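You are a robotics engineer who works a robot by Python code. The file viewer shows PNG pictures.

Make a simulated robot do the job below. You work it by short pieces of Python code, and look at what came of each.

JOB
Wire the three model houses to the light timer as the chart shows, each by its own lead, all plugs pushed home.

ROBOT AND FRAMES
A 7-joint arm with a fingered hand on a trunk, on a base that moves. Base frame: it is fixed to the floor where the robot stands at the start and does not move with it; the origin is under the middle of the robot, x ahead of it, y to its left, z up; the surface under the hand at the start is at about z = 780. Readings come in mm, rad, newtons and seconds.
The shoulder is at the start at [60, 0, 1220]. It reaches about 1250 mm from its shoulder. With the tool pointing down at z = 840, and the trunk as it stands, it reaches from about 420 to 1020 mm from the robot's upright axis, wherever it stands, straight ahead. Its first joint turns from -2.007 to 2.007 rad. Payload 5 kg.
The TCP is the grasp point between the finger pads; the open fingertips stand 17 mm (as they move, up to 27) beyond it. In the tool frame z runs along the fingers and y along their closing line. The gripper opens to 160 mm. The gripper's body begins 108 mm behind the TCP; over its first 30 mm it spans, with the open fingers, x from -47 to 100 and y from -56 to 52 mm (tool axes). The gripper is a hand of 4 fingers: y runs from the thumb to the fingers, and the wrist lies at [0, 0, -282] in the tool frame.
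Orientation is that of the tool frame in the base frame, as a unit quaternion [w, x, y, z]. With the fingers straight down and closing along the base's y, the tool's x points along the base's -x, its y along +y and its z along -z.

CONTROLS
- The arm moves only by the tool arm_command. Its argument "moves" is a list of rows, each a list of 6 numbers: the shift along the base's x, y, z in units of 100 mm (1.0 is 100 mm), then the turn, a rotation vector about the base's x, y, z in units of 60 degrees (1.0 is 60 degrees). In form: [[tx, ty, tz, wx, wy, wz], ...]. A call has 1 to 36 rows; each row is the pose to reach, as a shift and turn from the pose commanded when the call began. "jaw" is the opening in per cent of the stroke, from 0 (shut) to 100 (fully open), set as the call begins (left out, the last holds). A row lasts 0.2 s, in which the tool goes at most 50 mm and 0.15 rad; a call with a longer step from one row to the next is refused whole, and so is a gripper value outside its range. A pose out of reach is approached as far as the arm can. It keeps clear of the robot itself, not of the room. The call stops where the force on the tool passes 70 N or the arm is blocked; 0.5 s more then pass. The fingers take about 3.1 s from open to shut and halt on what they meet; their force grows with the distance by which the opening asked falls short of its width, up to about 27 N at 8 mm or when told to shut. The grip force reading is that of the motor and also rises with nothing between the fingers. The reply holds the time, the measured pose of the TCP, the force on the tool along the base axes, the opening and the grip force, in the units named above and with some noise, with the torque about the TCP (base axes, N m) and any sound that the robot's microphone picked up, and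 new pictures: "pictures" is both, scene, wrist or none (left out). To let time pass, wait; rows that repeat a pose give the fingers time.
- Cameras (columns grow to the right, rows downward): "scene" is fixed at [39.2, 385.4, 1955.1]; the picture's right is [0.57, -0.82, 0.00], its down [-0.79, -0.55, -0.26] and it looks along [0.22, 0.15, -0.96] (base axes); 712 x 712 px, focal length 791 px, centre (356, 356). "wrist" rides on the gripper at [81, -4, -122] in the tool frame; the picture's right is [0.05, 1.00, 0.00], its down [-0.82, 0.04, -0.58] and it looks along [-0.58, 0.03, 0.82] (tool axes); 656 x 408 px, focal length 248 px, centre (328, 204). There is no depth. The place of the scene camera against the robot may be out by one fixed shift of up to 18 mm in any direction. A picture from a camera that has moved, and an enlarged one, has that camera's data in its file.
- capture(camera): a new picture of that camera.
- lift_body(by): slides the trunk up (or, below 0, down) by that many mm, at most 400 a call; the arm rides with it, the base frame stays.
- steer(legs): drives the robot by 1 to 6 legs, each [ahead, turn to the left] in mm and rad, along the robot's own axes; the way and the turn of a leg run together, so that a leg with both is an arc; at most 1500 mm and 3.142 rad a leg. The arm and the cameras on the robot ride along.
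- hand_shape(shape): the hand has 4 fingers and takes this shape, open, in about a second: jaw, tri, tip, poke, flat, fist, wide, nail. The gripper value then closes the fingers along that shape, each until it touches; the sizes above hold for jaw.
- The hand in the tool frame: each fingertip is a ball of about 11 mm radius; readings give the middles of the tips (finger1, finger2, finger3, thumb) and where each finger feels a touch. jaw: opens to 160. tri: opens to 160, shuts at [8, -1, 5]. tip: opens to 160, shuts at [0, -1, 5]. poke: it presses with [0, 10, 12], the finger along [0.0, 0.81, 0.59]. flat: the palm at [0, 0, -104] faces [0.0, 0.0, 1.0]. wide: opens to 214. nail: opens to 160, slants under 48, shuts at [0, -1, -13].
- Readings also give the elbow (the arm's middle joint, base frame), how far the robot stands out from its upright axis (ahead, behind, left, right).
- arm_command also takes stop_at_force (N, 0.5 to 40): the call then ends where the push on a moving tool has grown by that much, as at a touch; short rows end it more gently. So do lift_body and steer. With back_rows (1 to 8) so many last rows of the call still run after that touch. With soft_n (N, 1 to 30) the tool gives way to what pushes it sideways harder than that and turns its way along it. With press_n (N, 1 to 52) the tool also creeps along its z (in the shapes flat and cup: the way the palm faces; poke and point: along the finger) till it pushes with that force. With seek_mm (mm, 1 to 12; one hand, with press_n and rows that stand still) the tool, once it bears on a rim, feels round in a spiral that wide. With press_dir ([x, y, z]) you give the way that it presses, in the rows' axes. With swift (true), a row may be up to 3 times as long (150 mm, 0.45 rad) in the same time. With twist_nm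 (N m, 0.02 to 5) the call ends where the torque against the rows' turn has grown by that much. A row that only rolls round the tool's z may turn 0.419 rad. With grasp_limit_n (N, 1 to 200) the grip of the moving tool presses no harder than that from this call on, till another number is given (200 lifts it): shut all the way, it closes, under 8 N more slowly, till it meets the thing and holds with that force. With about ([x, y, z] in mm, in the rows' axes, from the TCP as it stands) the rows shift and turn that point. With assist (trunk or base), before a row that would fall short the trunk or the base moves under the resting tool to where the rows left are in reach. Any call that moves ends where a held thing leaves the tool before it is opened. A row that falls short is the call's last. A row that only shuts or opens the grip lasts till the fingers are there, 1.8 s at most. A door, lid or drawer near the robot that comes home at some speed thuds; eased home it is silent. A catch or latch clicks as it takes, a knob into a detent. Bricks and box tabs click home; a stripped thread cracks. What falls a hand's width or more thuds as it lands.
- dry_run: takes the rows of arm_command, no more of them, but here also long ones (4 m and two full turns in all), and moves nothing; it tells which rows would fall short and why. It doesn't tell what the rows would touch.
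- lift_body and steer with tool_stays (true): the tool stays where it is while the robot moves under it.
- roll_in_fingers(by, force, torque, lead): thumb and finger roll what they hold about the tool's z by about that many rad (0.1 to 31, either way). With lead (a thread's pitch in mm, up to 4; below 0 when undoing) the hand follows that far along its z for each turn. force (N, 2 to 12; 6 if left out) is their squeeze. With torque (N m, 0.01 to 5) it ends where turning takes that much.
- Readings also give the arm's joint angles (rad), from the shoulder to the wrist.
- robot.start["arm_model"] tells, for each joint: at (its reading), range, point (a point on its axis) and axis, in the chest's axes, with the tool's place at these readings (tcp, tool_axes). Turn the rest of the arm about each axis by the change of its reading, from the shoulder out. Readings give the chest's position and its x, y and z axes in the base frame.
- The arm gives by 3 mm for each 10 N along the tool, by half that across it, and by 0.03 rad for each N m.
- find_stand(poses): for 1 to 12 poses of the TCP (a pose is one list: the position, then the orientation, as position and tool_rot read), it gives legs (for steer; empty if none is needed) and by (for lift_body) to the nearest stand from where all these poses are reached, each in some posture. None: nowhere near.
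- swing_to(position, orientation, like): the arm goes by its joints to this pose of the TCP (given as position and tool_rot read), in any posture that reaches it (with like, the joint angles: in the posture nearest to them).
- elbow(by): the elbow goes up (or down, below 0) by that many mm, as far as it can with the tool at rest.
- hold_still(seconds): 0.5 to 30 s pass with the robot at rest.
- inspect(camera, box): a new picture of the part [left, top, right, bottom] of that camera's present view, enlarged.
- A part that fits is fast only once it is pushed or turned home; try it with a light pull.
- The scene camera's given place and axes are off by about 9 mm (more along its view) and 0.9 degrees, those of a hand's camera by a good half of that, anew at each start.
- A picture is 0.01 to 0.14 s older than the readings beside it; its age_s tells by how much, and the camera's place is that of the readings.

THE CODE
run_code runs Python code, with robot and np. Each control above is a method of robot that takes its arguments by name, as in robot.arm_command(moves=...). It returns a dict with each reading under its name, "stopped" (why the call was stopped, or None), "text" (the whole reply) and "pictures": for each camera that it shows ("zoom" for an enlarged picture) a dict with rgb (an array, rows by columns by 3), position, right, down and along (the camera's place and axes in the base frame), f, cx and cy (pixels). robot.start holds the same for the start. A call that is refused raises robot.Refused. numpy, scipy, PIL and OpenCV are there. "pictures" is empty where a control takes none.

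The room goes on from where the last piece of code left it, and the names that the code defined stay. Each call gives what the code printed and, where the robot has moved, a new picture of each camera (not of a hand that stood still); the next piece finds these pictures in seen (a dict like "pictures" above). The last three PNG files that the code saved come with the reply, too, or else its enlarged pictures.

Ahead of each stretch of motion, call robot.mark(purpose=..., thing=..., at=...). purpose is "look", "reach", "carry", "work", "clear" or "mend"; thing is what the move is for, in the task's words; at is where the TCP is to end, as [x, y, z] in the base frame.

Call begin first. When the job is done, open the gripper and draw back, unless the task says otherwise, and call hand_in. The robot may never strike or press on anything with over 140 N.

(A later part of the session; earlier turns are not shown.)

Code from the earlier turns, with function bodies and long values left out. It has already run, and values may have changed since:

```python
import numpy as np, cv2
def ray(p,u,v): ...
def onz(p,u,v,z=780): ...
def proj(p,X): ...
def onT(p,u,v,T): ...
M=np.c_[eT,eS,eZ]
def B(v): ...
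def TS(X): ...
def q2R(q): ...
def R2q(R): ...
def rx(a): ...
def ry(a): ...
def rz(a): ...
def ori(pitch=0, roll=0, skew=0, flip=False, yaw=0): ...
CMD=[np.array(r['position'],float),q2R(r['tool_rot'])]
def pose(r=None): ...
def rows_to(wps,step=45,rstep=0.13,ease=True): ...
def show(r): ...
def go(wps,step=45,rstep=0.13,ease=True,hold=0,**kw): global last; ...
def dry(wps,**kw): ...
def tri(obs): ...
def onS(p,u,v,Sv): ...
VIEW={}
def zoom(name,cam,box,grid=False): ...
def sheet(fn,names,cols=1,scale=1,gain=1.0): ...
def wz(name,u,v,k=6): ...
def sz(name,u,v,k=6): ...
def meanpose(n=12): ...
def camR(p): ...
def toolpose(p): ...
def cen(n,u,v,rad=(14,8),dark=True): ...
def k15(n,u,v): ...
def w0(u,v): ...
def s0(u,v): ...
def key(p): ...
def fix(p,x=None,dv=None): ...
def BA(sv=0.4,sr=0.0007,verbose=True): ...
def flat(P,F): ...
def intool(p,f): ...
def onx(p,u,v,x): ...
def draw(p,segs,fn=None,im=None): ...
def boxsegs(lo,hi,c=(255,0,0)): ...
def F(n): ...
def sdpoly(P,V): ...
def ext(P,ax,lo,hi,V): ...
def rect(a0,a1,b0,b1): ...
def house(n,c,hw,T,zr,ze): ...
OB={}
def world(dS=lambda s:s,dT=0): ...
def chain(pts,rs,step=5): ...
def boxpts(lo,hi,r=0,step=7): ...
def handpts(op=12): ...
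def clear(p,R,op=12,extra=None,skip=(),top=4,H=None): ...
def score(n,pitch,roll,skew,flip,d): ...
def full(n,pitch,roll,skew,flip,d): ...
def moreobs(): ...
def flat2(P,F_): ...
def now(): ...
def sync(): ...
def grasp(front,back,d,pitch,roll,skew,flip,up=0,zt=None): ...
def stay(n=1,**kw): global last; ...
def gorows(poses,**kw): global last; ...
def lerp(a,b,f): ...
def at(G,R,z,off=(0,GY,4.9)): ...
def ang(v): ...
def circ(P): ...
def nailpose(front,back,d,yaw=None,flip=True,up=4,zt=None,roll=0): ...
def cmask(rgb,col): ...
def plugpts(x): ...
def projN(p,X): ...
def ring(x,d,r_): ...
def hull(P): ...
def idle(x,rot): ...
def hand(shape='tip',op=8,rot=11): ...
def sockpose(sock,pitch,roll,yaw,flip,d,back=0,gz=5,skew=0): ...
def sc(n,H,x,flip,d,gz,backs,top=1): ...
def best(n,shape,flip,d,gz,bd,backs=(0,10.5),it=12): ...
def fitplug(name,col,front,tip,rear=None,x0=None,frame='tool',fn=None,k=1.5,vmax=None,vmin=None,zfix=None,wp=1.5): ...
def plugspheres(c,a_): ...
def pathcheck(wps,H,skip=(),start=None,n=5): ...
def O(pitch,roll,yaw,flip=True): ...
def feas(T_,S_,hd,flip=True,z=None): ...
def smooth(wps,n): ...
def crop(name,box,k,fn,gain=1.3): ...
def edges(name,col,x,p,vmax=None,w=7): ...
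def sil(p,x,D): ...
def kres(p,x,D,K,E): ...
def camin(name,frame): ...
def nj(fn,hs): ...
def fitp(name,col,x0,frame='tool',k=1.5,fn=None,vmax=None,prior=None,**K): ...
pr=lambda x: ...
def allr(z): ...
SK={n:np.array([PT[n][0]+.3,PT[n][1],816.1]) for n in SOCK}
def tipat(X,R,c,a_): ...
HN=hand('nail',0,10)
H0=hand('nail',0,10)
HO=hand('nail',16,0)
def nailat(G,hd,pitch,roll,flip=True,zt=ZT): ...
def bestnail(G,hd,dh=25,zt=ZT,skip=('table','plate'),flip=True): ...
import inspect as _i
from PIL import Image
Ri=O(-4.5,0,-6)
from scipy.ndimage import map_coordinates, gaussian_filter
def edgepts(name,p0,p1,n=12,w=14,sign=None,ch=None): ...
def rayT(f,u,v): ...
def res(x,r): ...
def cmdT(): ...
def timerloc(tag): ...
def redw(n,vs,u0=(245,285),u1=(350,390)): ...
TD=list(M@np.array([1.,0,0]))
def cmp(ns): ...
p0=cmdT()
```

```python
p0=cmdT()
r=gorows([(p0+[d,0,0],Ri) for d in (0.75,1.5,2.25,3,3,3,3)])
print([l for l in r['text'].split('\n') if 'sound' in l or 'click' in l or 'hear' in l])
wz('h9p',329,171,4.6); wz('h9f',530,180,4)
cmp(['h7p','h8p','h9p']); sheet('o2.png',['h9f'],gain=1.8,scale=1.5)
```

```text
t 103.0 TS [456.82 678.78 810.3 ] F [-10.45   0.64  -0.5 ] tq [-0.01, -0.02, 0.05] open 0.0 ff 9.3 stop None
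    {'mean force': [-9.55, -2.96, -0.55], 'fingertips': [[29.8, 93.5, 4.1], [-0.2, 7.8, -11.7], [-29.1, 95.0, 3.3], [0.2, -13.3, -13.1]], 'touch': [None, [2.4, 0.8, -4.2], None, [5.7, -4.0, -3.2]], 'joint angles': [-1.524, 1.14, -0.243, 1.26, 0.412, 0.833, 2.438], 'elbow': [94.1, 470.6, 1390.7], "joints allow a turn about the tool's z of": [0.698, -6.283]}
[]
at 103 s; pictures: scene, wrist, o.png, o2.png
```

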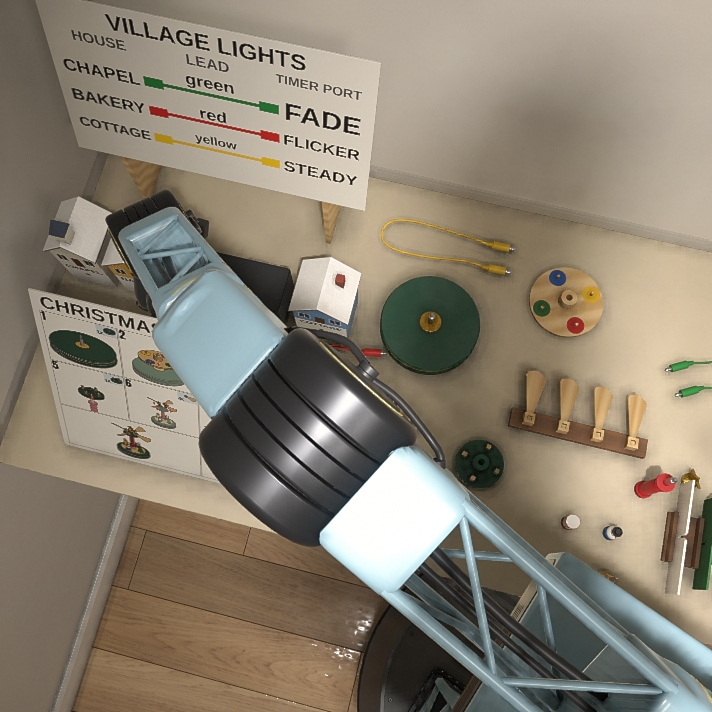

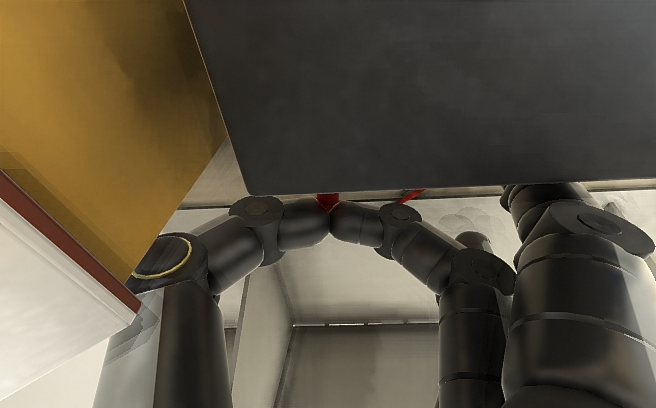

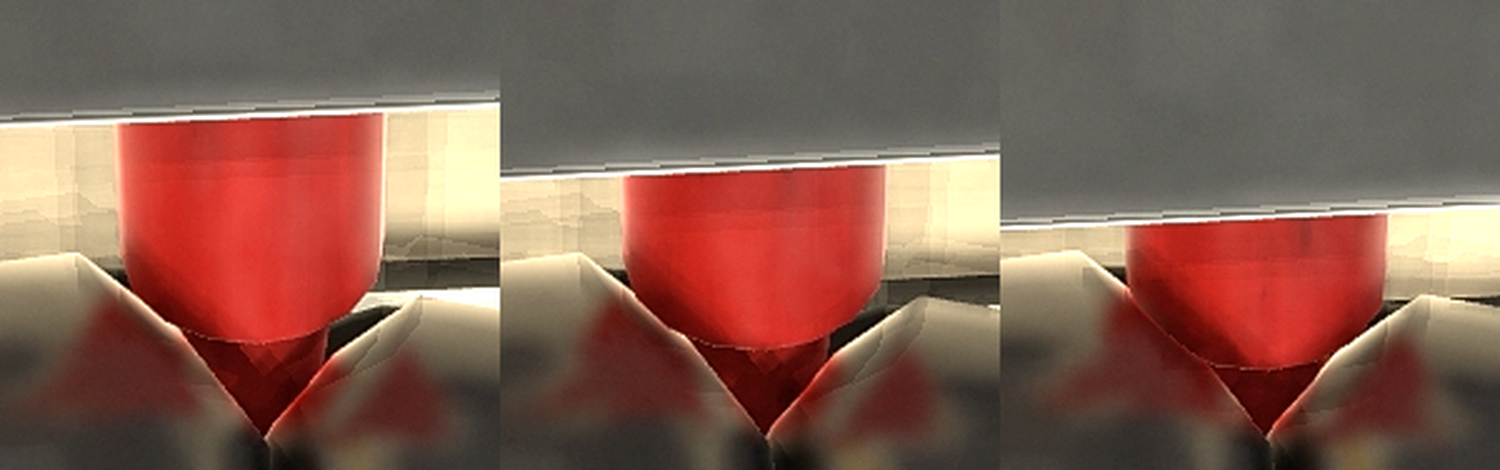

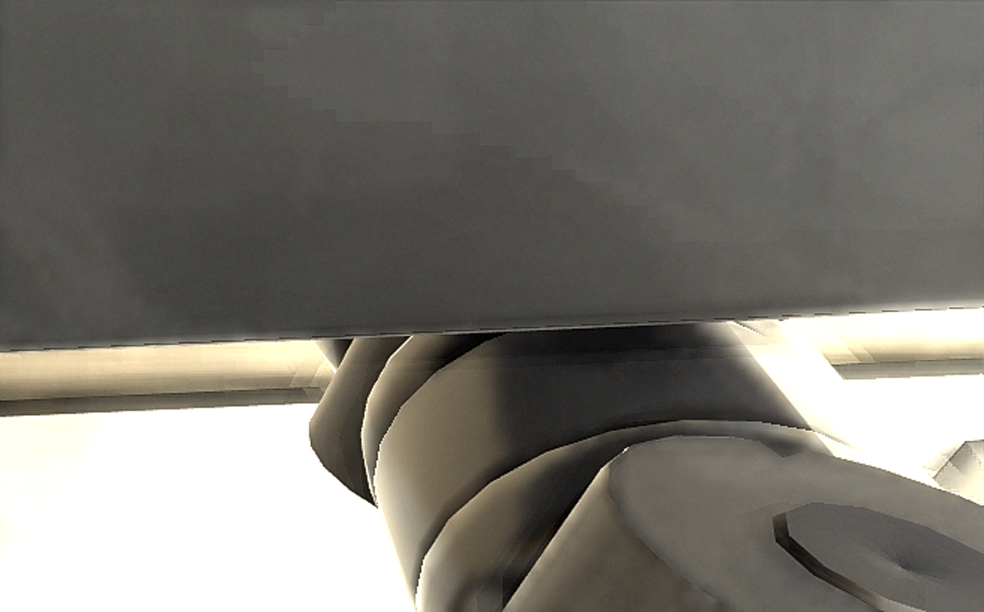

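```python
def arcv(n,u=317):
    im=VIEW[n]['rgb'].astype(float)[:,u-5:u+6].mean(1)
    r_=gaussian_filter(im[:,0],0.8); d=-np.gradient(r_); i=335+np.argmax(d[335:385]); 
    ed=np.gradient(gaussian_filter(im[:,0]-im[:,1],0.8)); j=150+np.argmax(ed[150:330])
    return i,j
for n in ['h1','h3p','h4p','h5p','h6p','h7p','h8p','h9p']:
    i,j=arcv(n); f=F(n)
    o,d=rayT(f,317,j); m=d[0]/-d[2]
    o2,d2=rayT(f,317,i); m2=d2[0]/-d2[2]
    # T of plug's rear top relative to the timer face if plug axis is at z=816.1
    Tc=(495.17+3)-3*np.hypot(1,m)-m*(o[2]-847.13)
    Tr=Tc+m2*(o[2]-822.1)
    print(n,i,j,o,round(m,4),round(m2,4),'depth',round(Tr+35.1-495.17,2), redw(n,[312,318])[:,3:].ravel())
ims=[np.clip(VIEW[n]['rgb'][270:408,230:410].astype(float)*2.2,0,255).astype(np.uint8) for n in ['h8p','h9p']]
Image.fromarray(np.hstack(ims)).resize((1440,552),Image.LANCZOS).save('o.png')
```

```text
h1 357 160 [534.98 672.89 917.94] -0.5806 -0.8354 depth -4.33 [317.58 104.76 317.42 104.54]
h3p 354 231 [543.21 675.15 919.35] -0.6646 -0.8309 depth 1.69 [316.65 101.14 316.84 100.97]
h4p 356 242 [542.84 674.75 918.55] -0.6794 -0.8351 depth 2.45 [316.61 101.63 316.61 100.8 ]
h5p 347 214 [542.09 676.2  924.05] -0.6467 -0.8241 depth 0.25 [319.97 101.69 319.73 101.61]
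h6p 356 247 [543.78 675.23 918.05] -0.6856 -0.8349 depth 2.98 [318.27 101.78 318.38 100.73]
h7p 357 267 [543.6  675.63 917.85] -0.7114 -0.8365 depth 4.63 [320.15 101.71 319.92 101.46]
h8p 360 288 [548.44 675.47 916.84] -0.7458 -0.8482 depth 5.99 [321.5  102.42 320.85 102.59]
h9p 368 308 [549.41 677.21 917.53] -0.7763 -0.8637 depth 6.54 [322.84 103.   322.37 103.2 ]
at 103 s; pictures: o.png
```

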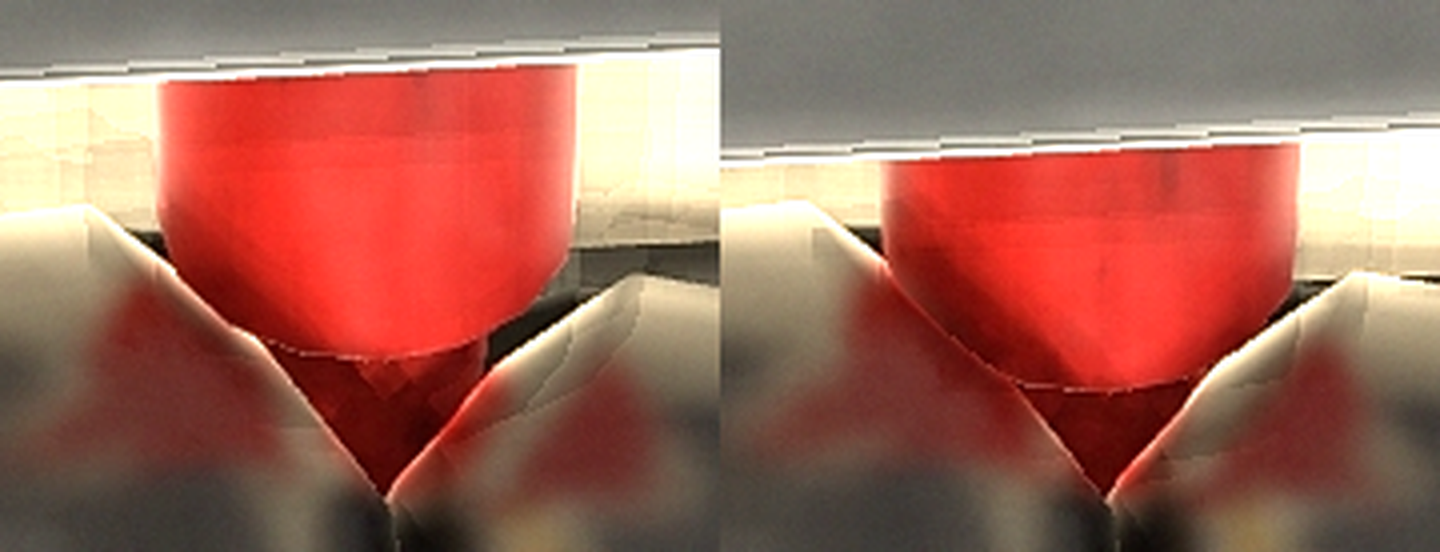

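```python
p0=cmdT(); R2=O(-3,0,-8)
print(clear(np.array([461.,677.8,812]),R2,H=HO,top=5))
rows=[lerp((p0,Ri),(p0+[3.5,-1.5,0.8],R2),t) for t in (0.2,0.4,0.6,0.8,1,1,1,1)]
r=gorows(rows)
print(r['text'][-200:])
wz('h10p',329,171,4.6)
def depth(n,zr=816.1):
    i,j=arcv(n); f=F(n)
    o,d=rayT(f,317,j); m=d[0]/-d[2]
    o2,d2=rayT(f,317,i); m2=d2[0]/-d2[2]
    Tc=(495.17+3)-3*np.hypot(1,m)-m*(o[2]-847.13)
    Tr=Tc+m2*(o[2]-zr-6)
    print(n,i,j,o,round(m,4),round(m2,4),'depth',round(Tr+35.1-495.17,2))
depth('h10p')
cmp(['h8p','h9p','h10p'])
```

```text
[(4.0, 'f1', 'timer'), (5.1, 'th', 'bakroof'), (6.6, 'th', 'bak'), (16.5, 'f1', 'cot'), (17.3, 'th', 'timer')]
t 104.7 TS [460.97 677.32 811.3 ] F [-5.94  1.82 -0.7 ] tq [-0.03, -0.01, 0.07] open 0.0 ff 8.6 stop None
    {'mean force': [-8.09, -1.79, -0.95], 'fingertips': [[29.8, 93.5, 4.1], [-0.2, 7.8, -11.7], [-29.1, 95.0, 3.3], [0.2, -13.3, -13.1]], 'touch': [None, [2.2, 1.1, -4.1], None, [4.6, -4.3, -4.5]], 'joint angles': [-1.538, 1.136, -0.262, 1.269, 0.412, 0.819, 2.471], 'elbow': [85.3, 469.0, 1392.2], "joints allow a turn about the tool's z of": [0.698, -6.283], 'heard': 'snap'}
eading: [-1.4, 1.1, 0.004]
stands out: [310.0, 310.0, 881.0, 350.0]
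chest position: [0.0, -0.1, 1220.8]
chest axes: [[1.0, -0.0001, 0.0003], [0.0001, 1.0, -0.0005], [-0.0003, 0.0005, 1.0]]
heard: snap
h10p 336 323 [551.61 672.67 921.47] -0.7572 -0.7752 depth 13.6
at 105 s; pictures: scene, wrist, o.png
```

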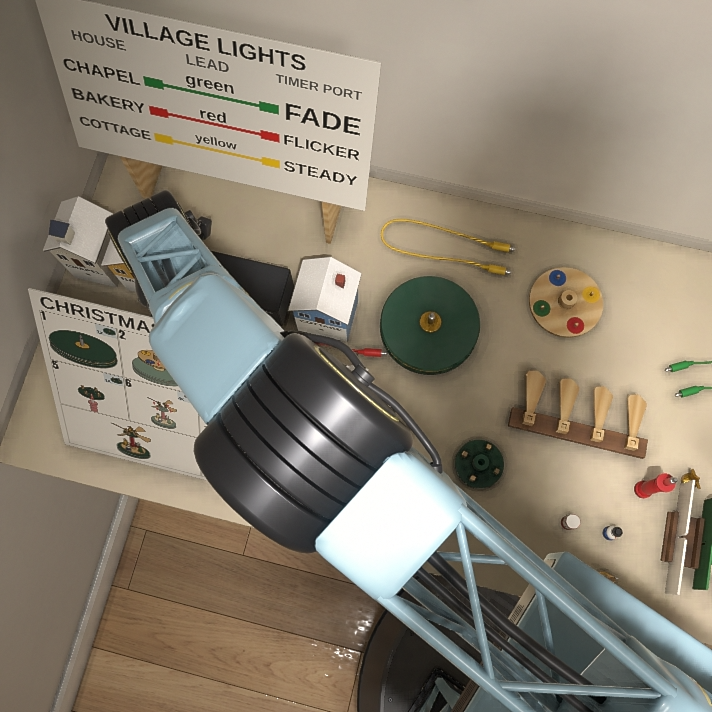

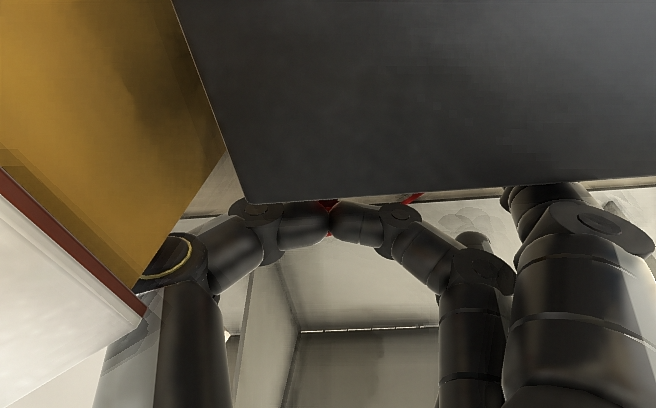

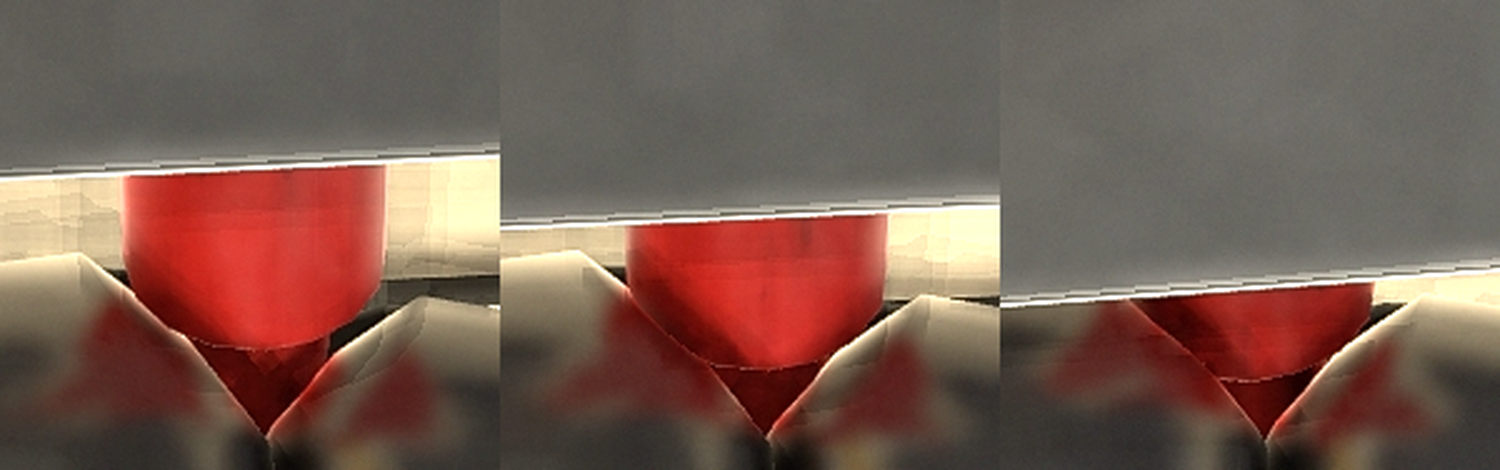

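```python
p0=cmdT()
r=gorows([(p0+[-d,0,0],R2) for d in (1.5,3,4.5,4.5,4.5,4.5)])
print(TS(r['mean force'])-TS([0,0,0]))
wz('h11p',329,171,4.6); cmp(['h9p','h10p','h11p'])
for nm,H in [('HO',HO),('H0',H0),('HN',HN)]:
    print(nm,type(H),len(H), {k:np.array(v).shape for k,v in H.items()} if isinstance(H,dict) else [np.shape(h) for h in H][:5])
import dis
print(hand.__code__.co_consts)
```

```text
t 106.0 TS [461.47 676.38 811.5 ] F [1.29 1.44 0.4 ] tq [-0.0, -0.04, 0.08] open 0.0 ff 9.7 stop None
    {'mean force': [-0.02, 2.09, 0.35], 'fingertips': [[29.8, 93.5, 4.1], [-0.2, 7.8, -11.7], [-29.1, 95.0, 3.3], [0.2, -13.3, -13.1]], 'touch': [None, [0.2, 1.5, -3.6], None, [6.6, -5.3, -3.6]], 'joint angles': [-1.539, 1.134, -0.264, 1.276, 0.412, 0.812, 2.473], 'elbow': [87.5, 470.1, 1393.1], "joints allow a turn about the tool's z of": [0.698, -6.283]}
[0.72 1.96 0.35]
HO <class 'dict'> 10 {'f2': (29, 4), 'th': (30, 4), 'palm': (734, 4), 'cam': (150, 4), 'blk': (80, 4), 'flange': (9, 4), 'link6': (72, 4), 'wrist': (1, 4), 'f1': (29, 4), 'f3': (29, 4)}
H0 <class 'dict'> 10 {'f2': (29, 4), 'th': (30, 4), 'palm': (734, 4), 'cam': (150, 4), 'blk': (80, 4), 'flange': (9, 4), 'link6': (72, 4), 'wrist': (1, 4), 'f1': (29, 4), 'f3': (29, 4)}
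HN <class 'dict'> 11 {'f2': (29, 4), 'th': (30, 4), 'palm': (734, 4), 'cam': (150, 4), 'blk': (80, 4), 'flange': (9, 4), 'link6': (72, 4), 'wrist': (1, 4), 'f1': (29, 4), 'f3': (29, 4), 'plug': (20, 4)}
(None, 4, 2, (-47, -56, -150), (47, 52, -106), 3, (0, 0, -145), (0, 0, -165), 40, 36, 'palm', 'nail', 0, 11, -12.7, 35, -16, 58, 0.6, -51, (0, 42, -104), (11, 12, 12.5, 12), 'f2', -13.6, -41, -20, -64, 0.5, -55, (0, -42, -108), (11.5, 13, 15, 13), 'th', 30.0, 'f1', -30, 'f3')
at 106 s; pictures: scene, wrist, o.png
```

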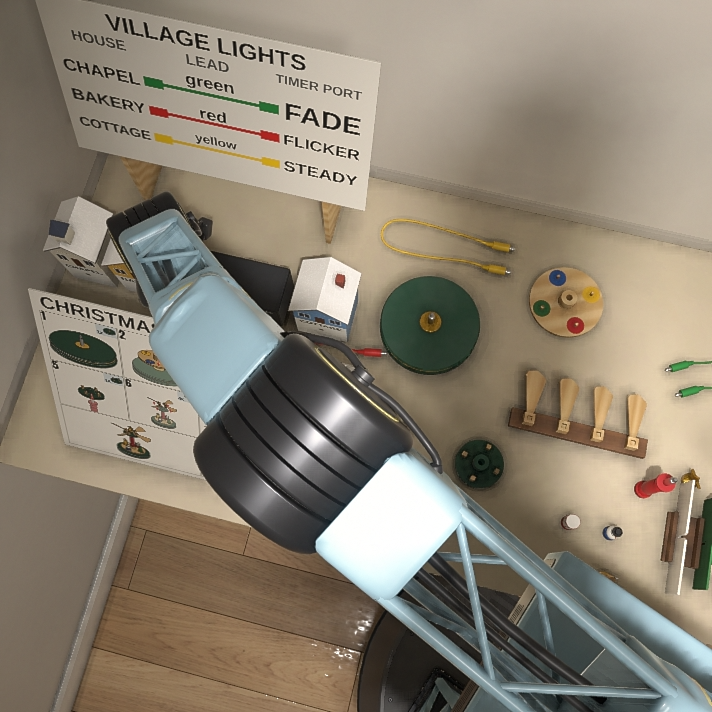

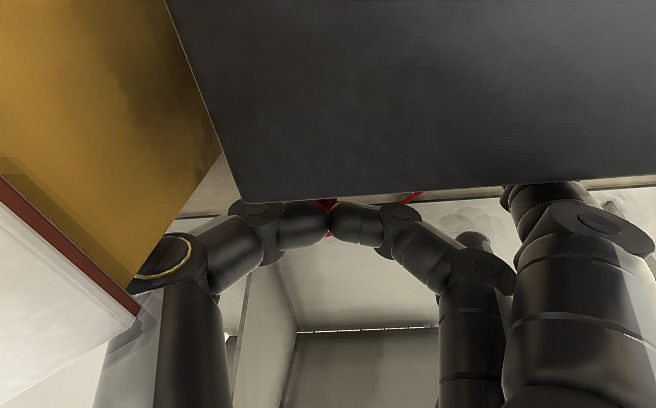

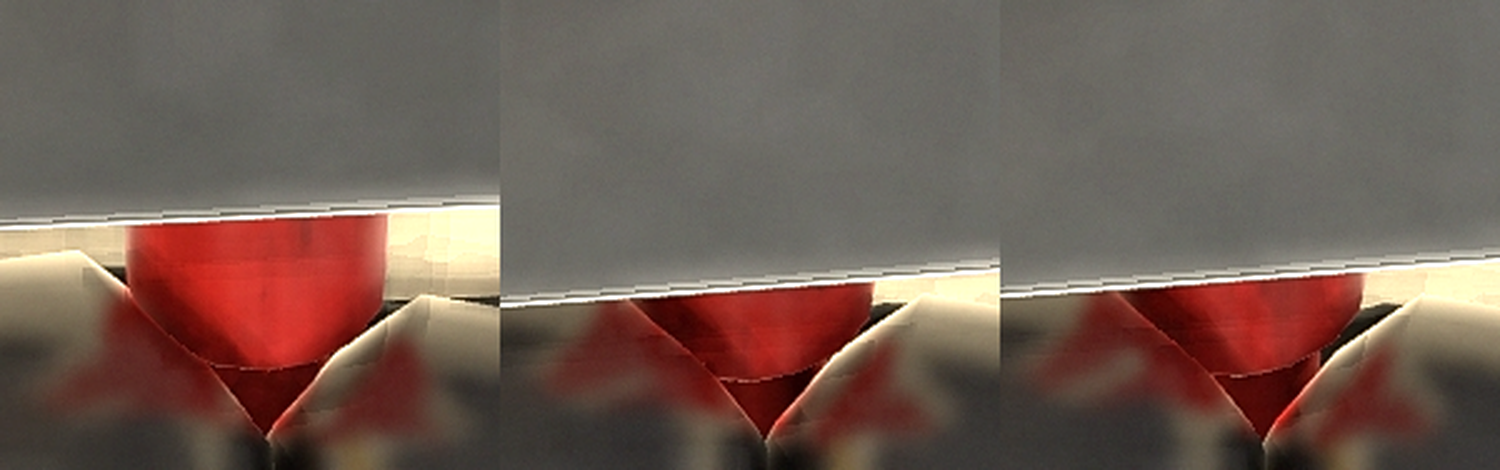

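```python
for k_,v in OB.items(): print(k_,v)
for sh in ['nail','tip']:
    H=hand(sh,6,11)
    for k_,v in H.items():
        v=np.array(v); print(sh,k_,v[:,:3].min(0),v[:,:3].max(0),v[:,3].min(),v[:,3].max())
print(hand('nail',0,11)['f1'][::4]); print(hand('nail',0,0)['f1'][::4]); print(hand('nail',0,18)['f1'][::4])
print(hand('tip',6,0)['f2'][::4]);print(hand('tip',6,0)['th'][::4])
print(HN['link6'][::6]); print(HN['flange'])
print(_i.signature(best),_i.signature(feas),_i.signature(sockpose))
```

```text
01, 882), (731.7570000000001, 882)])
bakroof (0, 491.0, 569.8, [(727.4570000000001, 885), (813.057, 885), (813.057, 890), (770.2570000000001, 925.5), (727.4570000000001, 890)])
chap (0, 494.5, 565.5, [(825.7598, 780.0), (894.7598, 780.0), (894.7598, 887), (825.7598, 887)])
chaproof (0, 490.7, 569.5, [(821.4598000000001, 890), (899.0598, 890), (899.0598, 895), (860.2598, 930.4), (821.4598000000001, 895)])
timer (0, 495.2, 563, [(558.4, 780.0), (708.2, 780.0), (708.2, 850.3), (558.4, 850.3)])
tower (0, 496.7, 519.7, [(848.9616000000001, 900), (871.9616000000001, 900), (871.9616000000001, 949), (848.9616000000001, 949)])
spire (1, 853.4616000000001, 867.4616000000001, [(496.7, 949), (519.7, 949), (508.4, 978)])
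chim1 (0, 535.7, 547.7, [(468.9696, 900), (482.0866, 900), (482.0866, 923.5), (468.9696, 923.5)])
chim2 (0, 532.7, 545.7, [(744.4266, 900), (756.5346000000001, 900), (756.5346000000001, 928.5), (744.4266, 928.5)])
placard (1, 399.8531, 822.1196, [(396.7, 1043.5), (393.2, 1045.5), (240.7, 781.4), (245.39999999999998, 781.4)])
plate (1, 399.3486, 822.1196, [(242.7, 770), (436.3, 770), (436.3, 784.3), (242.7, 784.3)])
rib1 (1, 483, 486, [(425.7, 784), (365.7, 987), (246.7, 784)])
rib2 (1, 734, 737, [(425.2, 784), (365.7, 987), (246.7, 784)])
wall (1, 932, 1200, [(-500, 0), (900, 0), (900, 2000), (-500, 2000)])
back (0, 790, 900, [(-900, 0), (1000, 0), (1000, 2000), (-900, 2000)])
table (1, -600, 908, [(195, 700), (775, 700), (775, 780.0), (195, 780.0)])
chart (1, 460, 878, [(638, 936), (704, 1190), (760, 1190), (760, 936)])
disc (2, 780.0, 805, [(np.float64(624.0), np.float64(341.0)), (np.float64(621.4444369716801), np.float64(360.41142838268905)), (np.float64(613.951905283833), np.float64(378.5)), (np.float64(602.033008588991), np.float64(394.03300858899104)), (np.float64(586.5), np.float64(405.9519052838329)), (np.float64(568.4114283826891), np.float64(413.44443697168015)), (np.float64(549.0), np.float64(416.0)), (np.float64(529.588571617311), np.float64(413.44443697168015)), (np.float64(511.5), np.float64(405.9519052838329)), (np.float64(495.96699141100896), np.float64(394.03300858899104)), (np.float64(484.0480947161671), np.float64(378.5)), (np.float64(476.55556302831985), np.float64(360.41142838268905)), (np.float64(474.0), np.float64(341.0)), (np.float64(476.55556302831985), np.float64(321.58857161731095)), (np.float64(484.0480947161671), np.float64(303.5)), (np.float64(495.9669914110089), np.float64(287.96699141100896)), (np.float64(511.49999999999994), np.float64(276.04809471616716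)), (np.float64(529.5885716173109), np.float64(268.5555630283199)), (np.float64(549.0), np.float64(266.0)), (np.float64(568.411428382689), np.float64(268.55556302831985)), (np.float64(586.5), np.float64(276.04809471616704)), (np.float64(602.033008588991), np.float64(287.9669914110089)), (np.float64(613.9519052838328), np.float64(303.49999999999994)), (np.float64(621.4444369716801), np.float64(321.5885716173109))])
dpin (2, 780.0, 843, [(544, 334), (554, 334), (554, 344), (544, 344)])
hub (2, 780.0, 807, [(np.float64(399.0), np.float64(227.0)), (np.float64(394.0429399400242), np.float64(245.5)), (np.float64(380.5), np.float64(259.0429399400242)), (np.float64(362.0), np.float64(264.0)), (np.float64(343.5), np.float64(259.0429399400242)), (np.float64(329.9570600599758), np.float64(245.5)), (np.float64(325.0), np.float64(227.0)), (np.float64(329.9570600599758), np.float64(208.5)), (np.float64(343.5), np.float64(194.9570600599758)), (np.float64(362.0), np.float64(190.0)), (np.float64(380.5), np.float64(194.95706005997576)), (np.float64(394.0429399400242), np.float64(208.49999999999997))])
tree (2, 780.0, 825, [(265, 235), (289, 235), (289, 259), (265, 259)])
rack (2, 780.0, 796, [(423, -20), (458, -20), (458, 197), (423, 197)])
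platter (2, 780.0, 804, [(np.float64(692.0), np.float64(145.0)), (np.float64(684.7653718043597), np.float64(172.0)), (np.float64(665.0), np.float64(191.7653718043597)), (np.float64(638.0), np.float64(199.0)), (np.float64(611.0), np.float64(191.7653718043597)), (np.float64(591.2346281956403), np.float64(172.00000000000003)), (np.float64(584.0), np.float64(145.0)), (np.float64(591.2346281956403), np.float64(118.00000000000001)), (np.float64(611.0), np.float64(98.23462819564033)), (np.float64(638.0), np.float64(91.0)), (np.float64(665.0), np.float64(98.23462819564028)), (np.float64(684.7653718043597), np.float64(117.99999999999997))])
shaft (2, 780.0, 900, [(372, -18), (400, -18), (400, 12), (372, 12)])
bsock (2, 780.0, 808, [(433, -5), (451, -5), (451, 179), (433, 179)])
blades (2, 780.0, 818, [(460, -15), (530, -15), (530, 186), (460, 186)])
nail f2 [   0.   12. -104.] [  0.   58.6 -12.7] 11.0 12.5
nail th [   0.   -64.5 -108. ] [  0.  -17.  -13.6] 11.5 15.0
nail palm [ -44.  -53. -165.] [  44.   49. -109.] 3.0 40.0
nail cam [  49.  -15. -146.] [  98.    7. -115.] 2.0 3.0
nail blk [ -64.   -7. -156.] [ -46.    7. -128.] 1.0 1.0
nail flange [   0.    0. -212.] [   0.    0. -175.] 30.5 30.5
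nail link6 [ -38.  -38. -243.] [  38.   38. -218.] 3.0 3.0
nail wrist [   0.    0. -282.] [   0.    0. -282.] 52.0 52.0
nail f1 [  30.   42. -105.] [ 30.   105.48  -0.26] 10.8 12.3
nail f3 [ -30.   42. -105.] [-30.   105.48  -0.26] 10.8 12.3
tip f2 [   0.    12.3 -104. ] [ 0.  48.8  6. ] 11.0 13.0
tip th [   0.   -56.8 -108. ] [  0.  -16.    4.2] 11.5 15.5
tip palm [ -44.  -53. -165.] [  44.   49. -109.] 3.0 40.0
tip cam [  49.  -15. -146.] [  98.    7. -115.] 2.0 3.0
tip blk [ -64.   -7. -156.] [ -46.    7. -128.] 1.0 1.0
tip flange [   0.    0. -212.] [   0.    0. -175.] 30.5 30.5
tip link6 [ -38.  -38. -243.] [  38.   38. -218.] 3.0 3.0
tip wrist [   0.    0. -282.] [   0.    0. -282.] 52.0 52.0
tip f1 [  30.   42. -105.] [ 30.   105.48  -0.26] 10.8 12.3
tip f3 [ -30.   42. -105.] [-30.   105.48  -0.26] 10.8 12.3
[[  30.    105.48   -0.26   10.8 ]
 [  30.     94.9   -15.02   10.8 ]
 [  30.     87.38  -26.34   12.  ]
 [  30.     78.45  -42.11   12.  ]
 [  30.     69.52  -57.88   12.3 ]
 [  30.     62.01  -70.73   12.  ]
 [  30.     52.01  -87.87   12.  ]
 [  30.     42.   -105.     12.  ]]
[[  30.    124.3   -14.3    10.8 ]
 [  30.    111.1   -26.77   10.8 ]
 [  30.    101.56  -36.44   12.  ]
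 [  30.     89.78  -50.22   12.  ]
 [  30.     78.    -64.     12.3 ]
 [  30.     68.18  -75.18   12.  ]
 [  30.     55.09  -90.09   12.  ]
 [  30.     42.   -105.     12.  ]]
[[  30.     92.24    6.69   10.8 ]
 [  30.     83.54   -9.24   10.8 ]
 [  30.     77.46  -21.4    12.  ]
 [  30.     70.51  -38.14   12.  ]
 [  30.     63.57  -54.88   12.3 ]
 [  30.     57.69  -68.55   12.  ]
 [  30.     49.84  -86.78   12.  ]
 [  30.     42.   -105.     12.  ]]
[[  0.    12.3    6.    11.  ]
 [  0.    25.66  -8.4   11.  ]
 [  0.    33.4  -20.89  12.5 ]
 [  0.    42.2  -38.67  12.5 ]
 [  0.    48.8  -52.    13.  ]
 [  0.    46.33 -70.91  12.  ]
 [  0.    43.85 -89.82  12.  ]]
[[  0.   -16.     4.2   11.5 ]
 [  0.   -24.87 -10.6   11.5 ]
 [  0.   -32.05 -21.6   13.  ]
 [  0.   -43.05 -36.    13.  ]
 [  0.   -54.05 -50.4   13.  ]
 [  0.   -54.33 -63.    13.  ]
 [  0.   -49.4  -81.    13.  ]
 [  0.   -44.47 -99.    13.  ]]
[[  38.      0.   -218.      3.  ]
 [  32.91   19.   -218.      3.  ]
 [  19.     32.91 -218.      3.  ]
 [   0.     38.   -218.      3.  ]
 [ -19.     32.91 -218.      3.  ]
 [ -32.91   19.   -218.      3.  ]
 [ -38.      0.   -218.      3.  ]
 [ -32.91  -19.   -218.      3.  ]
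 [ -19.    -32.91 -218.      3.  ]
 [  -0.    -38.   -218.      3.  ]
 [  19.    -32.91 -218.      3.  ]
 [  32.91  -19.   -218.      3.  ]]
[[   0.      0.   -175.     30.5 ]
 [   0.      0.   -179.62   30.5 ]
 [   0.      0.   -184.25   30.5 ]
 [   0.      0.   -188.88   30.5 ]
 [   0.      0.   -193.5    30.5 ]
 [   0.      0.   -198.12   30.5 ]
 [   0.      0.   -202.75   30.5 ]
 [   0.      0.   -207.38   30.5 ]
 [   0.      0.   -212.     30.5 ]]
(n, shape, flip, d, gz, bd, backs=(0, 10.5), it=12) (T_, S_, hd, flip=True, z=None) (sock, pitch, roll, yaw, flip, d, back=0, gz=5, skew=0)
at 106 s; pictures: none, as the robot has not moved
```

```python
import time,itertools
from scipy.optimize import minimize
def octo(S,z,r): return [(S+r*1.04*np.cos(a),z+r*1.04*np.sin(a)) for a in np.arange(8)*np.pi/4+np.pi/8]
def addplug(n):
    s=SK[n]; OB['p_'+n]=(0,s[0]-26,s[0],octo(s[1],s[2],6)); OB['s_'+n]=(0,s[0]-37,s[0]-26,octo(s[1],s[2],3.5))
def delplug(n): OB.pop('p_'+n,None); OB.pop('s_'+n,None)
addplug('flicker')
def sdf(P,ob):
    ax,lo,hi,poly=ob
    oth=[i for i in range(3) if i!=ax]
    Q=P[:,oth]; V=np.array(poly,float); W=np.roll(V,-1,0); Ed=W-V
    D=Q[:,None,:]-V[None]; t=np.clip((D*Ed).sum(2)/(Ed*Ed).sum(1),0,1)
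    d2=np.sqrt(((D-t[...,None]*Ed)**2).sum(2)).min(1)
    cr=Ed[None,:,0]*D[...,1]-Ed[None,:,1]*D[...,0]
    ins=(cr>=0).all(1)|(cr<=0).all(1); d2=np.where(ins,-d2,d2)
    d1=np.maximum(lo-P[:,ax],P[:,ax]-hi)
    return np.hypot(np.maximum(d1,0),np.maximum(d2,0))+np.minimum(np.maximum(d1,d2),0)
def bbox(ob):
    ax,lo,hi,poly=ob; V=np.array(poly,float); oth=[i for i in range(3) if i!=ax]
    a=np.zeros(3);b=np.zeros(3);a[ax]=lo;b[ax]=hi;a[oth]=V.min(0);b[oth]=V.max(0);return a,b
def pack(H):
    names=[];arr=[]
    for k_,v in H.items(): v=np.array(v); arr.append(v); names+= [k_]*len(v)
    return np.vstack(arr),np.array(names)
def clr(p,R,HP,skip=(),top=4,far=25):
    A,N=HP; P=A[:,:3]@R.T+p; r_=A[:,3]; out=[]
    for k_,ob in OB.items():
        if k_ in skip: continue
        a,b=bbox(ob); m=((P>a-far-r_[:,None])&(P<b+far+r_[:,None])).all(1)
        if not m.any(): continue
        d=sdf(P[m],ob)-r_[m]; i=np.argmin(d); out.append((round(float(d[i]),2),str(N[m][i]),k_))
    out.sort(); return out[:top] if out else [(far,'','')]
def hp(shape,op,rots):
    H=dict(hand(shape,op,rots[0]))
    for r_ in rots[1:]:
        G=hand(shape,op,r_)
        for k_ in ('f1','f3'): H[k_]=np.vstack([H[k_],G[k_]])
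    return pack(H)
HPn=hp('nail',0,(11,17)); HPt=hp('tip',6,(11,20))
def seat(n,pi,ro,ya,flip,d,g,back=0):
    R_=O(pi,ro,ya,flip); G=SK[n]+[-d-back,0,0]
    return G-R_@np.array(g,float),R_
def opt(n,flip,HP,d,g,bd,backs=(0,10),starts=8,skip=()):
    def f_(x): return -min(clr(*seat(n,*x,flip,d,g,b),HP,skip=skip,top=1)[0][0] for b in backs)
    rng=np.random.default_rng(0); lo=np.array([b[0] for b in bd],float);hi=np.array([b[1] for b in bd],float)
    X=lo+(hi-lo)*rng.random((60,3)); v=[f_(x) for x in X]; bestv=None
    for i in np.argsort(v)[:3]:
        s=minimize(f_,X[i],method='Nelder-Mead',bounds=bd,options=dict(maxfev=90,xatol=.2,fatol=.1))
        if bestv is None or s.fun<bestv.fun: bestv=s
    x=bestv.x; return x.round(1),-bestv.fun,[clr(*seat(n,*x,flip,d,g,b),HP,skip=skip) for b in backs]
t0=time.time()
print(seat('flicker',-3,0,-8,True,34.2,(0,-2.3,-3.5))[0], clr(*seat('flicker',-3,0,-8,True,34.2,(0,-2.3,-3.5)),HPn,skip=('p_flicker','s_flicker')))
for fl in (True,False):
    print('bakery nail',fl,opt('bakery',fl,HPn,34.2,(0,-2.3,-3.5),[(-8,8),(-30,30),(-8,8)]))
    print('bakery tip',fl,opt('bakery',fl,HPt,33.5,(0,-1,5),[(-20,40),(-30,30),(-5,5)]))
print(time.time()-t0)
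```

```text
[460.62 676.73 812.6 ] [(0.89, 'f1', 'timer'), (5.82, 'th', 'bakroof'), (7.56, 'th', 'bak'), (13.28, 'f3', 'plate')]
bakery nail True (array([  2.3, -11.1,  -8. ]), np.float64(-3.19), [[(-3.19, 'palm', 'bakroof'), (-3.09, 'f1', 'p_flicker'), (-1.43, 'palm', 'chaproof'), (2.1, 'f1', 's_flicker')], [(-2.84, 'f1', 'p_flicker'), (-2.23, 'palm', 'bakroof'), (-0.69, 'f1', 's_flicker'), (-0.3, 'palm', 'chaproof')]])
bakery tip True (array([ 7.5, 11.4,  0.9]), np.float64(-8.45), [[(-8.45, 'f1', 'p_flicker'), (-8.39, 'f1', 'timer'), (-3.78, 'f3', 'plate'), (-2.08, 'link6', 'placard')], [(-8.45, 'f1', 'p_flicker'), (-5.0, 'link6', 'placard'), (-3.78, 'f3', 'plate'), (-2.49, 'blk', 'rib2')]])
bakery nail False (array([ 1.7, -8.2,  8. ]), np.float64(-2.14), [[(-2.14, 'palm', 'bakroof'), (-1.91, 'palm', 'chaproof'), (1.49, 'f1', 'table'), (3.51, 'f3', 'chap')], [(-2.1, 'cam', 'placard'), (-1.75, 'palm', 'bakroof'), (1.49, 'f1', 'table'), (5.78, 'palm', 'chaproof')]])
bakery tip False (array([ 2.8, -9.1,  5. ]), np.float64(-3.38), [[(-2.62, 'f3', 'chaproof'), (-0.67, 'f3', 'chap'), (1.89, 'cam', 'placard'), (3.26, 'palm', 'tower')], [(-3.38, 'cam', 'placard'), (6.01, 'palm', 'bakroof'), (6.35, 'f1', 'table'), (7.23, 'palm', 'chaproof')]])
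11.063388347625732
at 106 s; pictures: none, as the robot has not moved
```

```python
for n in ['sb_hand','sb_fing','sb_wrist']: print(n,VIEW[n]['rgb'].shape,TS(VIEW[n]['pos']),(M.T@VIEW[n]['R']).round(2).tolist())
sheet('o.png',['sb_hand','sb_fing'],cols=2,scale=1,gain=1.5)
sheet('o2.png',['p_bak','p_bak2','p_chap','p_topL'],cols=2,scale=1,gain=1.2)
print(robot.start.keys()); print(robot.start['text'][:1500])
```

```text
sb_hand (712, 712, 3) [486.45 335.3  896.3 ] [[-1.0, -0.0, -0.09], [-0.07, 0.5, 0.86], [0.04, 0.87, -0.5]]
sb_fing (712, 712, 3) [486.45 335.3  896.3 ] [[-1.0, -0.0, -0.09], [-0.07, 0.5, 0.86], [0.04, 0.87, -0.5]]
sb_wrist (712, 712, 3) [486.45 335.3  896.3 ] [[-1.0, -0.0, -0.09], [-0.07, 0.5, 0.86], [0.04, 0.87, -0.5]]
dict_keys(['stopped', 'text', 'time', 'position', 'tool_rot', 'wrist_force', 'torque', 'opening', 'finger_force', 'shape', 'fingertips', 'joint angles', 'elbow', 'trunk travel left (down, up)', 'robot x, y, heading', 'stands out', 'chest position', 'chest axes', 'pictures', 'arm_model'])
time: 0.0
position: [637.8, 38.4, 1111.1]
tool_rot: [-0.001, 0.001, 1.0, 0.001]
wrist_force: [0.3, -0.1, 0.0]
torque: [0.02, -0.02, 0.0]
opening: 160.2
finger_force: 0.2
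shape: jaw
fingertips: [[30.2, 89.8, 7.1], [0.5, 89.7, 7.5], [-30.6, 89.9, 7.5], [-0.4, -91.8, 4.4]]
joint angles: [0.375, 0.394, 0.536, 1.97, -0.265, 0.846, -1.267]
elbow: [278.4, -61.3, 1667.4]
trunk travel left (down, up): [-575.0, 415.0]
robot x, y, heading: [-1.4, 1.1, 0.004]
stands out: [701.0, 310.0, 376.0, 350.0]
chest position: [0.1, 0.4, 1219.3]
chest axes: [[1.0, 0.0, -0.0001], [0.0, 1.0, -0.0001], [0.0001, 0.0001, 1.0]]
at 106 s; pictures: o.png, o2.png
```

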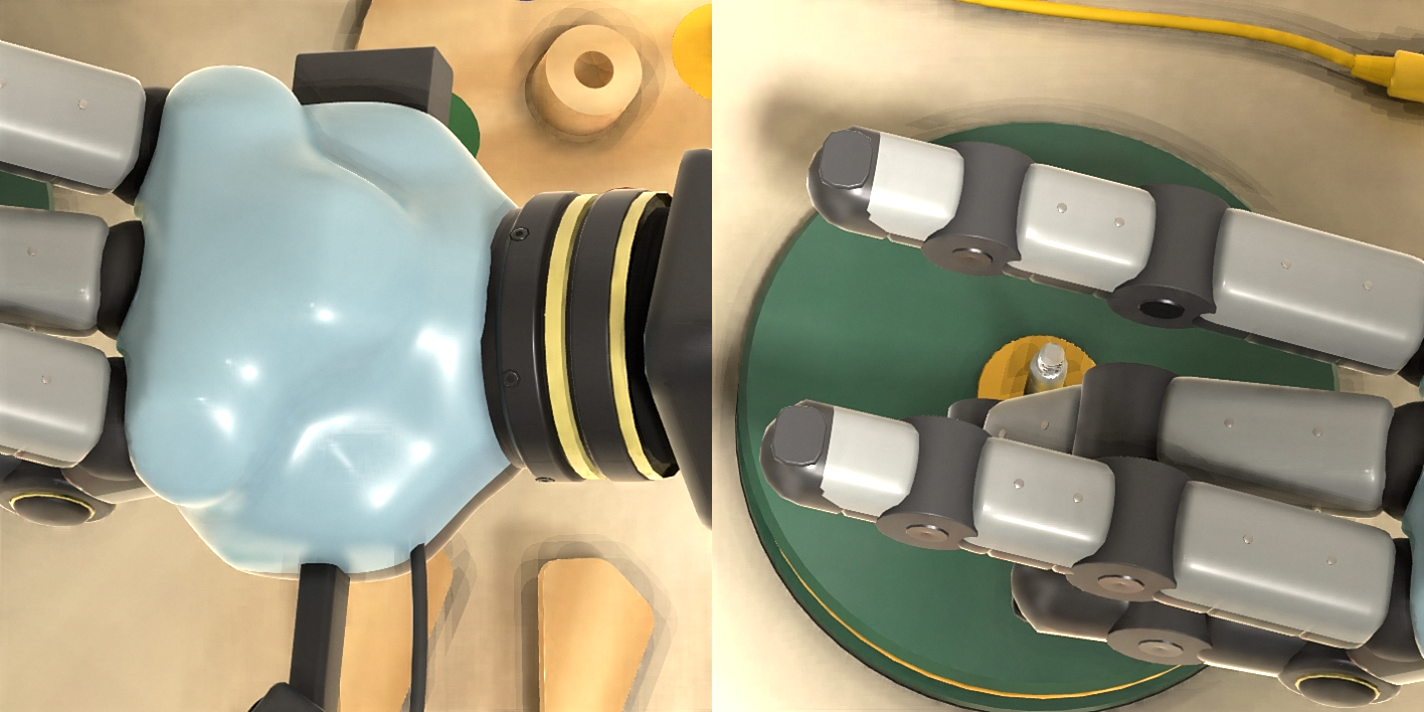

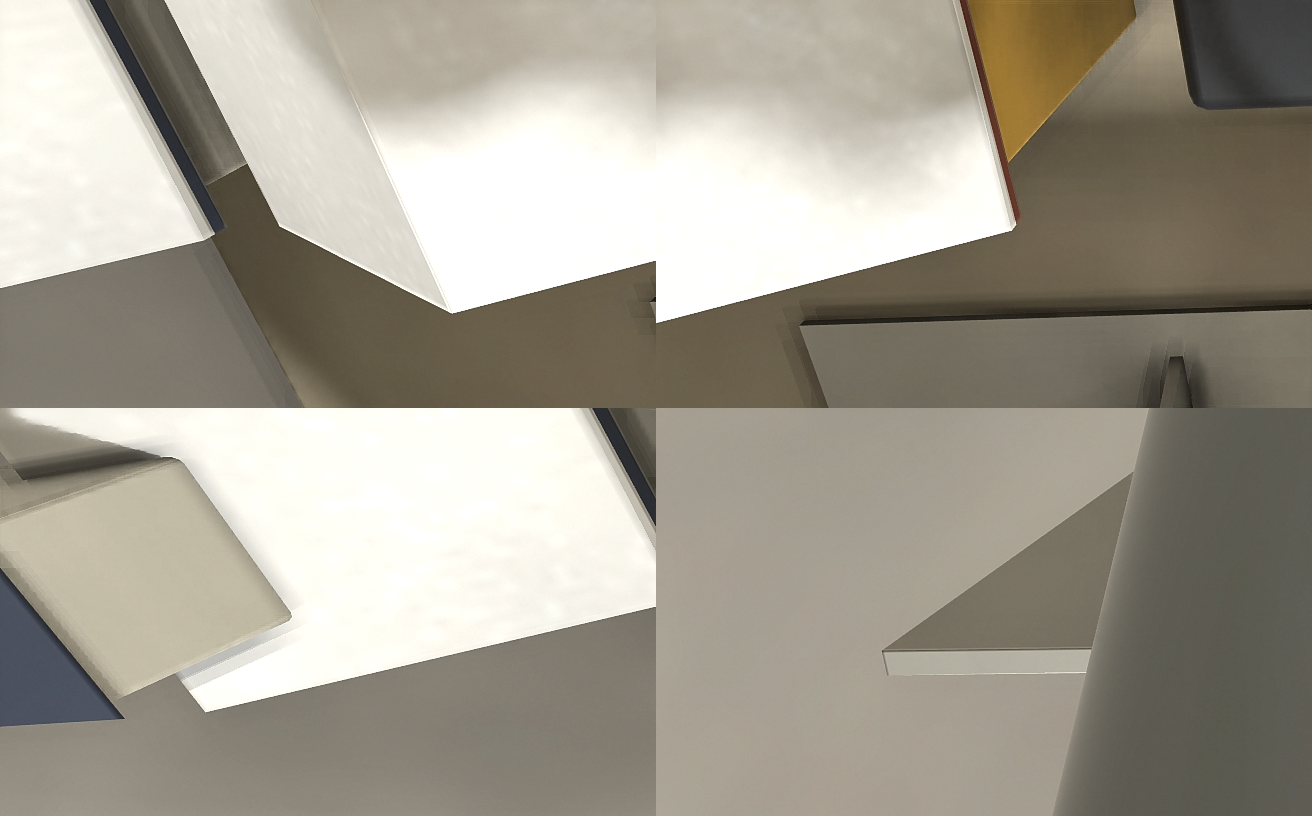

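```python
def setplugs(ns):
    for n in SK: delplug(n)
    for n in ns: addplug(n)
def opt2(n,flip,HP,HP2,d,g,bd,yo=6,skip=()):
    # seated pose with free yaw; find pose (9.5 back) uses same roll/pitch/yaw
    def f_(x): return -min(clr(*seat(n,*x,flip,d,g,0),HP,skip=skip,top=1)[0][0],clr(*seat(n,*x,flip,d,g,10),HP2,skip=skip,top=1)[0][0])
    rng=np.random.default_rng(0); lo=np.array([b[0] for b in bd],float);hi=np.array([b[1] for b in bd],float)
    X=lo+(hi-lo)*rng.random((80,3)); v=[f_(x) for x in X]; bestv=None
    for i in np.argsort(v)[:3]:
        s=minimize(f_,X[i],method='Nelder-Mead',bounds=bd,options=dict(maxfev=100,xatol=.2,fatol=.1))
        if bestv is None or s.fun<bestv.fun: bestv=s
    x=bestv.x; return x.round(1).tolist(),round(-bestv.fun,1),[clr(*seat(n,*x,flip,d,g,b),H_,skip=skip,top=3) for b,H_ in ((0,HP),(10,HP2))]
t0=time.time()
gn=(0,-2.3,-3.5); gt=(0,-1,5)
for n,nb in [('fade',['flicker']),('fade',['flicker','steady']),('steady',['flicker']),('steady',['flicker','fade']),('steady',['flicker','fade','cottage']),('cottage',['flicker','fade','steady'])]:
    setplugs(nb)
    for fl in (True,False):
        print(n,nb,'nail','flip' if fl else 'non',*opt2(n,fl,HPn,HPn,34.2,gn,[(-8,8),(-35,35),(-10,10)]))
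print(time.time()-t0)
```

```text
fade ['flicker'] nail flip [3.5, 1.5, -5.6] 1.9 [[(1.9, 'f1', 'timer'), (1.9, 'th', 'p_flicker'), (2.5, 'f1', 'cot')], [(2.34, 'link6', 'placard'), (4.01, 'th', 's_flicker'), (7.44, 'f3', 'plate')]]
fade ['flicker'] nail non [-7.9, 27.3, 5.8] 2.8 [[(2.86, 'f3', 'bak'), (2.87, 'palm', 'cotroof'), (3.67, 'f3', 'timer')], [(2.83, 'f1', 'rib2'), (2.97, 'palm', 'cotroof'), (10.68, 'palm', 'cot')]]
fade ['flicker', 'steady'] nail flip [3.9, 0.7, -6.9] 1.1 [[(1.11, 'f2', 's_steady'), (1.16, 'th', 'p_flicker'), (2.87, 'th', 's_flicker')], [(1.49, 'link6', 'placard'), (3.32, 'th', 's_flicker'), (5.88, 'f2', 's_steady')]]
fade ['flicker', 'steady'] nail non [6.8, 10.4, 1.9] -4.7 [[(-4.72, 'th', 's_steady'), (-4.6, 'f3', 'bak'), (-2.7, 'f3', 'timer')], [(-4.74, 'cam', 'placard'), (-4.48, 'f1', 'rib2'), (-1.51, 'th', 's_steady')]]
steady ['flicker'] nail flip [5.3, -29.2, -10.0] 0.1 [[(0.17, 'th', 'p_flicker'), (0.19, 'f1', 'cotroof'), (2.59, 'th', 's_flicker')], [(0.13, 'f3', 'rib1'), (2.57, 'th', 's_flicker'), (2.71, 'th', 'p_flicker')]]
steady ['flicker'] nail non [-1.4, 14.1, 4.7] -2.0 [[(-2.01, 'palm', 'cotroof'), (-2.0, 'f3', 'timer'), (-1.96, 'f3', 'p_flicker')], [(-1.96, 'f3', 'p_flicker'), (-1.5, 'palm', 'cotroof'), (1.24, 'f3', 's_flicker')]]
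steady ['flicker', 'fade'] nail flip [6.8, -9.9, -1.8] -4.6 [[(-4.54, 'f1', 'cot'), (-4.46, 'th', 's_fade'), (-3.78, 'f1', 'cotroof')], [(-4.6, 'f3', 'rib1'), (-4.36, 'link6', 'placard'), (-1.38, 'th', 's_fade')]]
steady ['flicker', 'fade'] nail non [-1.4, 14.1, 4.7] -2.0 [[(-2.01, 'palm', 'cotroof'), (-2.0, 'f3', 'timer'), (-1.96, 'f3', 'p_flicker')], [(-1.96, 'f3', 'p_flicker'), (-1.5, 'palm', 'cotroof'), (1.24, 'f3', 's_flicker')]]
steady ['flicker', 'fade', 'cottage'] nail flip [7.0, -10.2, -1.7] -4.7 [[(-4.67, 'f1', 'cot'), (-4.63, 'th', 's_fade'), (-4.44, 'f1', 'p_cottage')], [(-4.68, 'link6', 'placard'), (-4.44, 'f1', 'p_cottage'), (-4.36, 'f3', 'rib1')]]
steady ['flicker', 'fade', 'cottage'] nail non [-1.4, 14.1, 4.7] -2.0 [[(-2.01, 'palm', 'cotroof'), (-2.0, 'f3', 'timer'), (-1.96, 'f3', 'p_flicker')], [(-1.96, 'f3', 'p_flicker'), (-1.5, 'palm', 'cotroof'), (1.24, 'f3', 's_flicker')]]
cottage ['flicker', 'fade', 'steady'] nail flip [5.4, -14.6, -9.8] 4.4 [[(4.4, 'palm', 'cotroof'), (11.62, 'th', 'timer'), (13.2, 'wrist', 'placard')], [(4.82, 'link6', 'placard'), (6.17, 'palm', 'cotroof'), (7.45, 'palm', 'rib1')]]
cottage ['flicker', 'fade', 'steady'] nail non [7.6, 27.5, 8.5] 1.4 [[(1.43, 'f3', 'cotroof'), (6.66, 'f3', 'timer'), (8.78, 'wrist', 'placard')], [(1.51, 'wrist', 'placard'), (7.41, 'palm', 'rib1'), (11.09, 'f3', 'cotroof')]]
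36.759357929229736
at 106 s; pictures: none, as the robot has not moved
```

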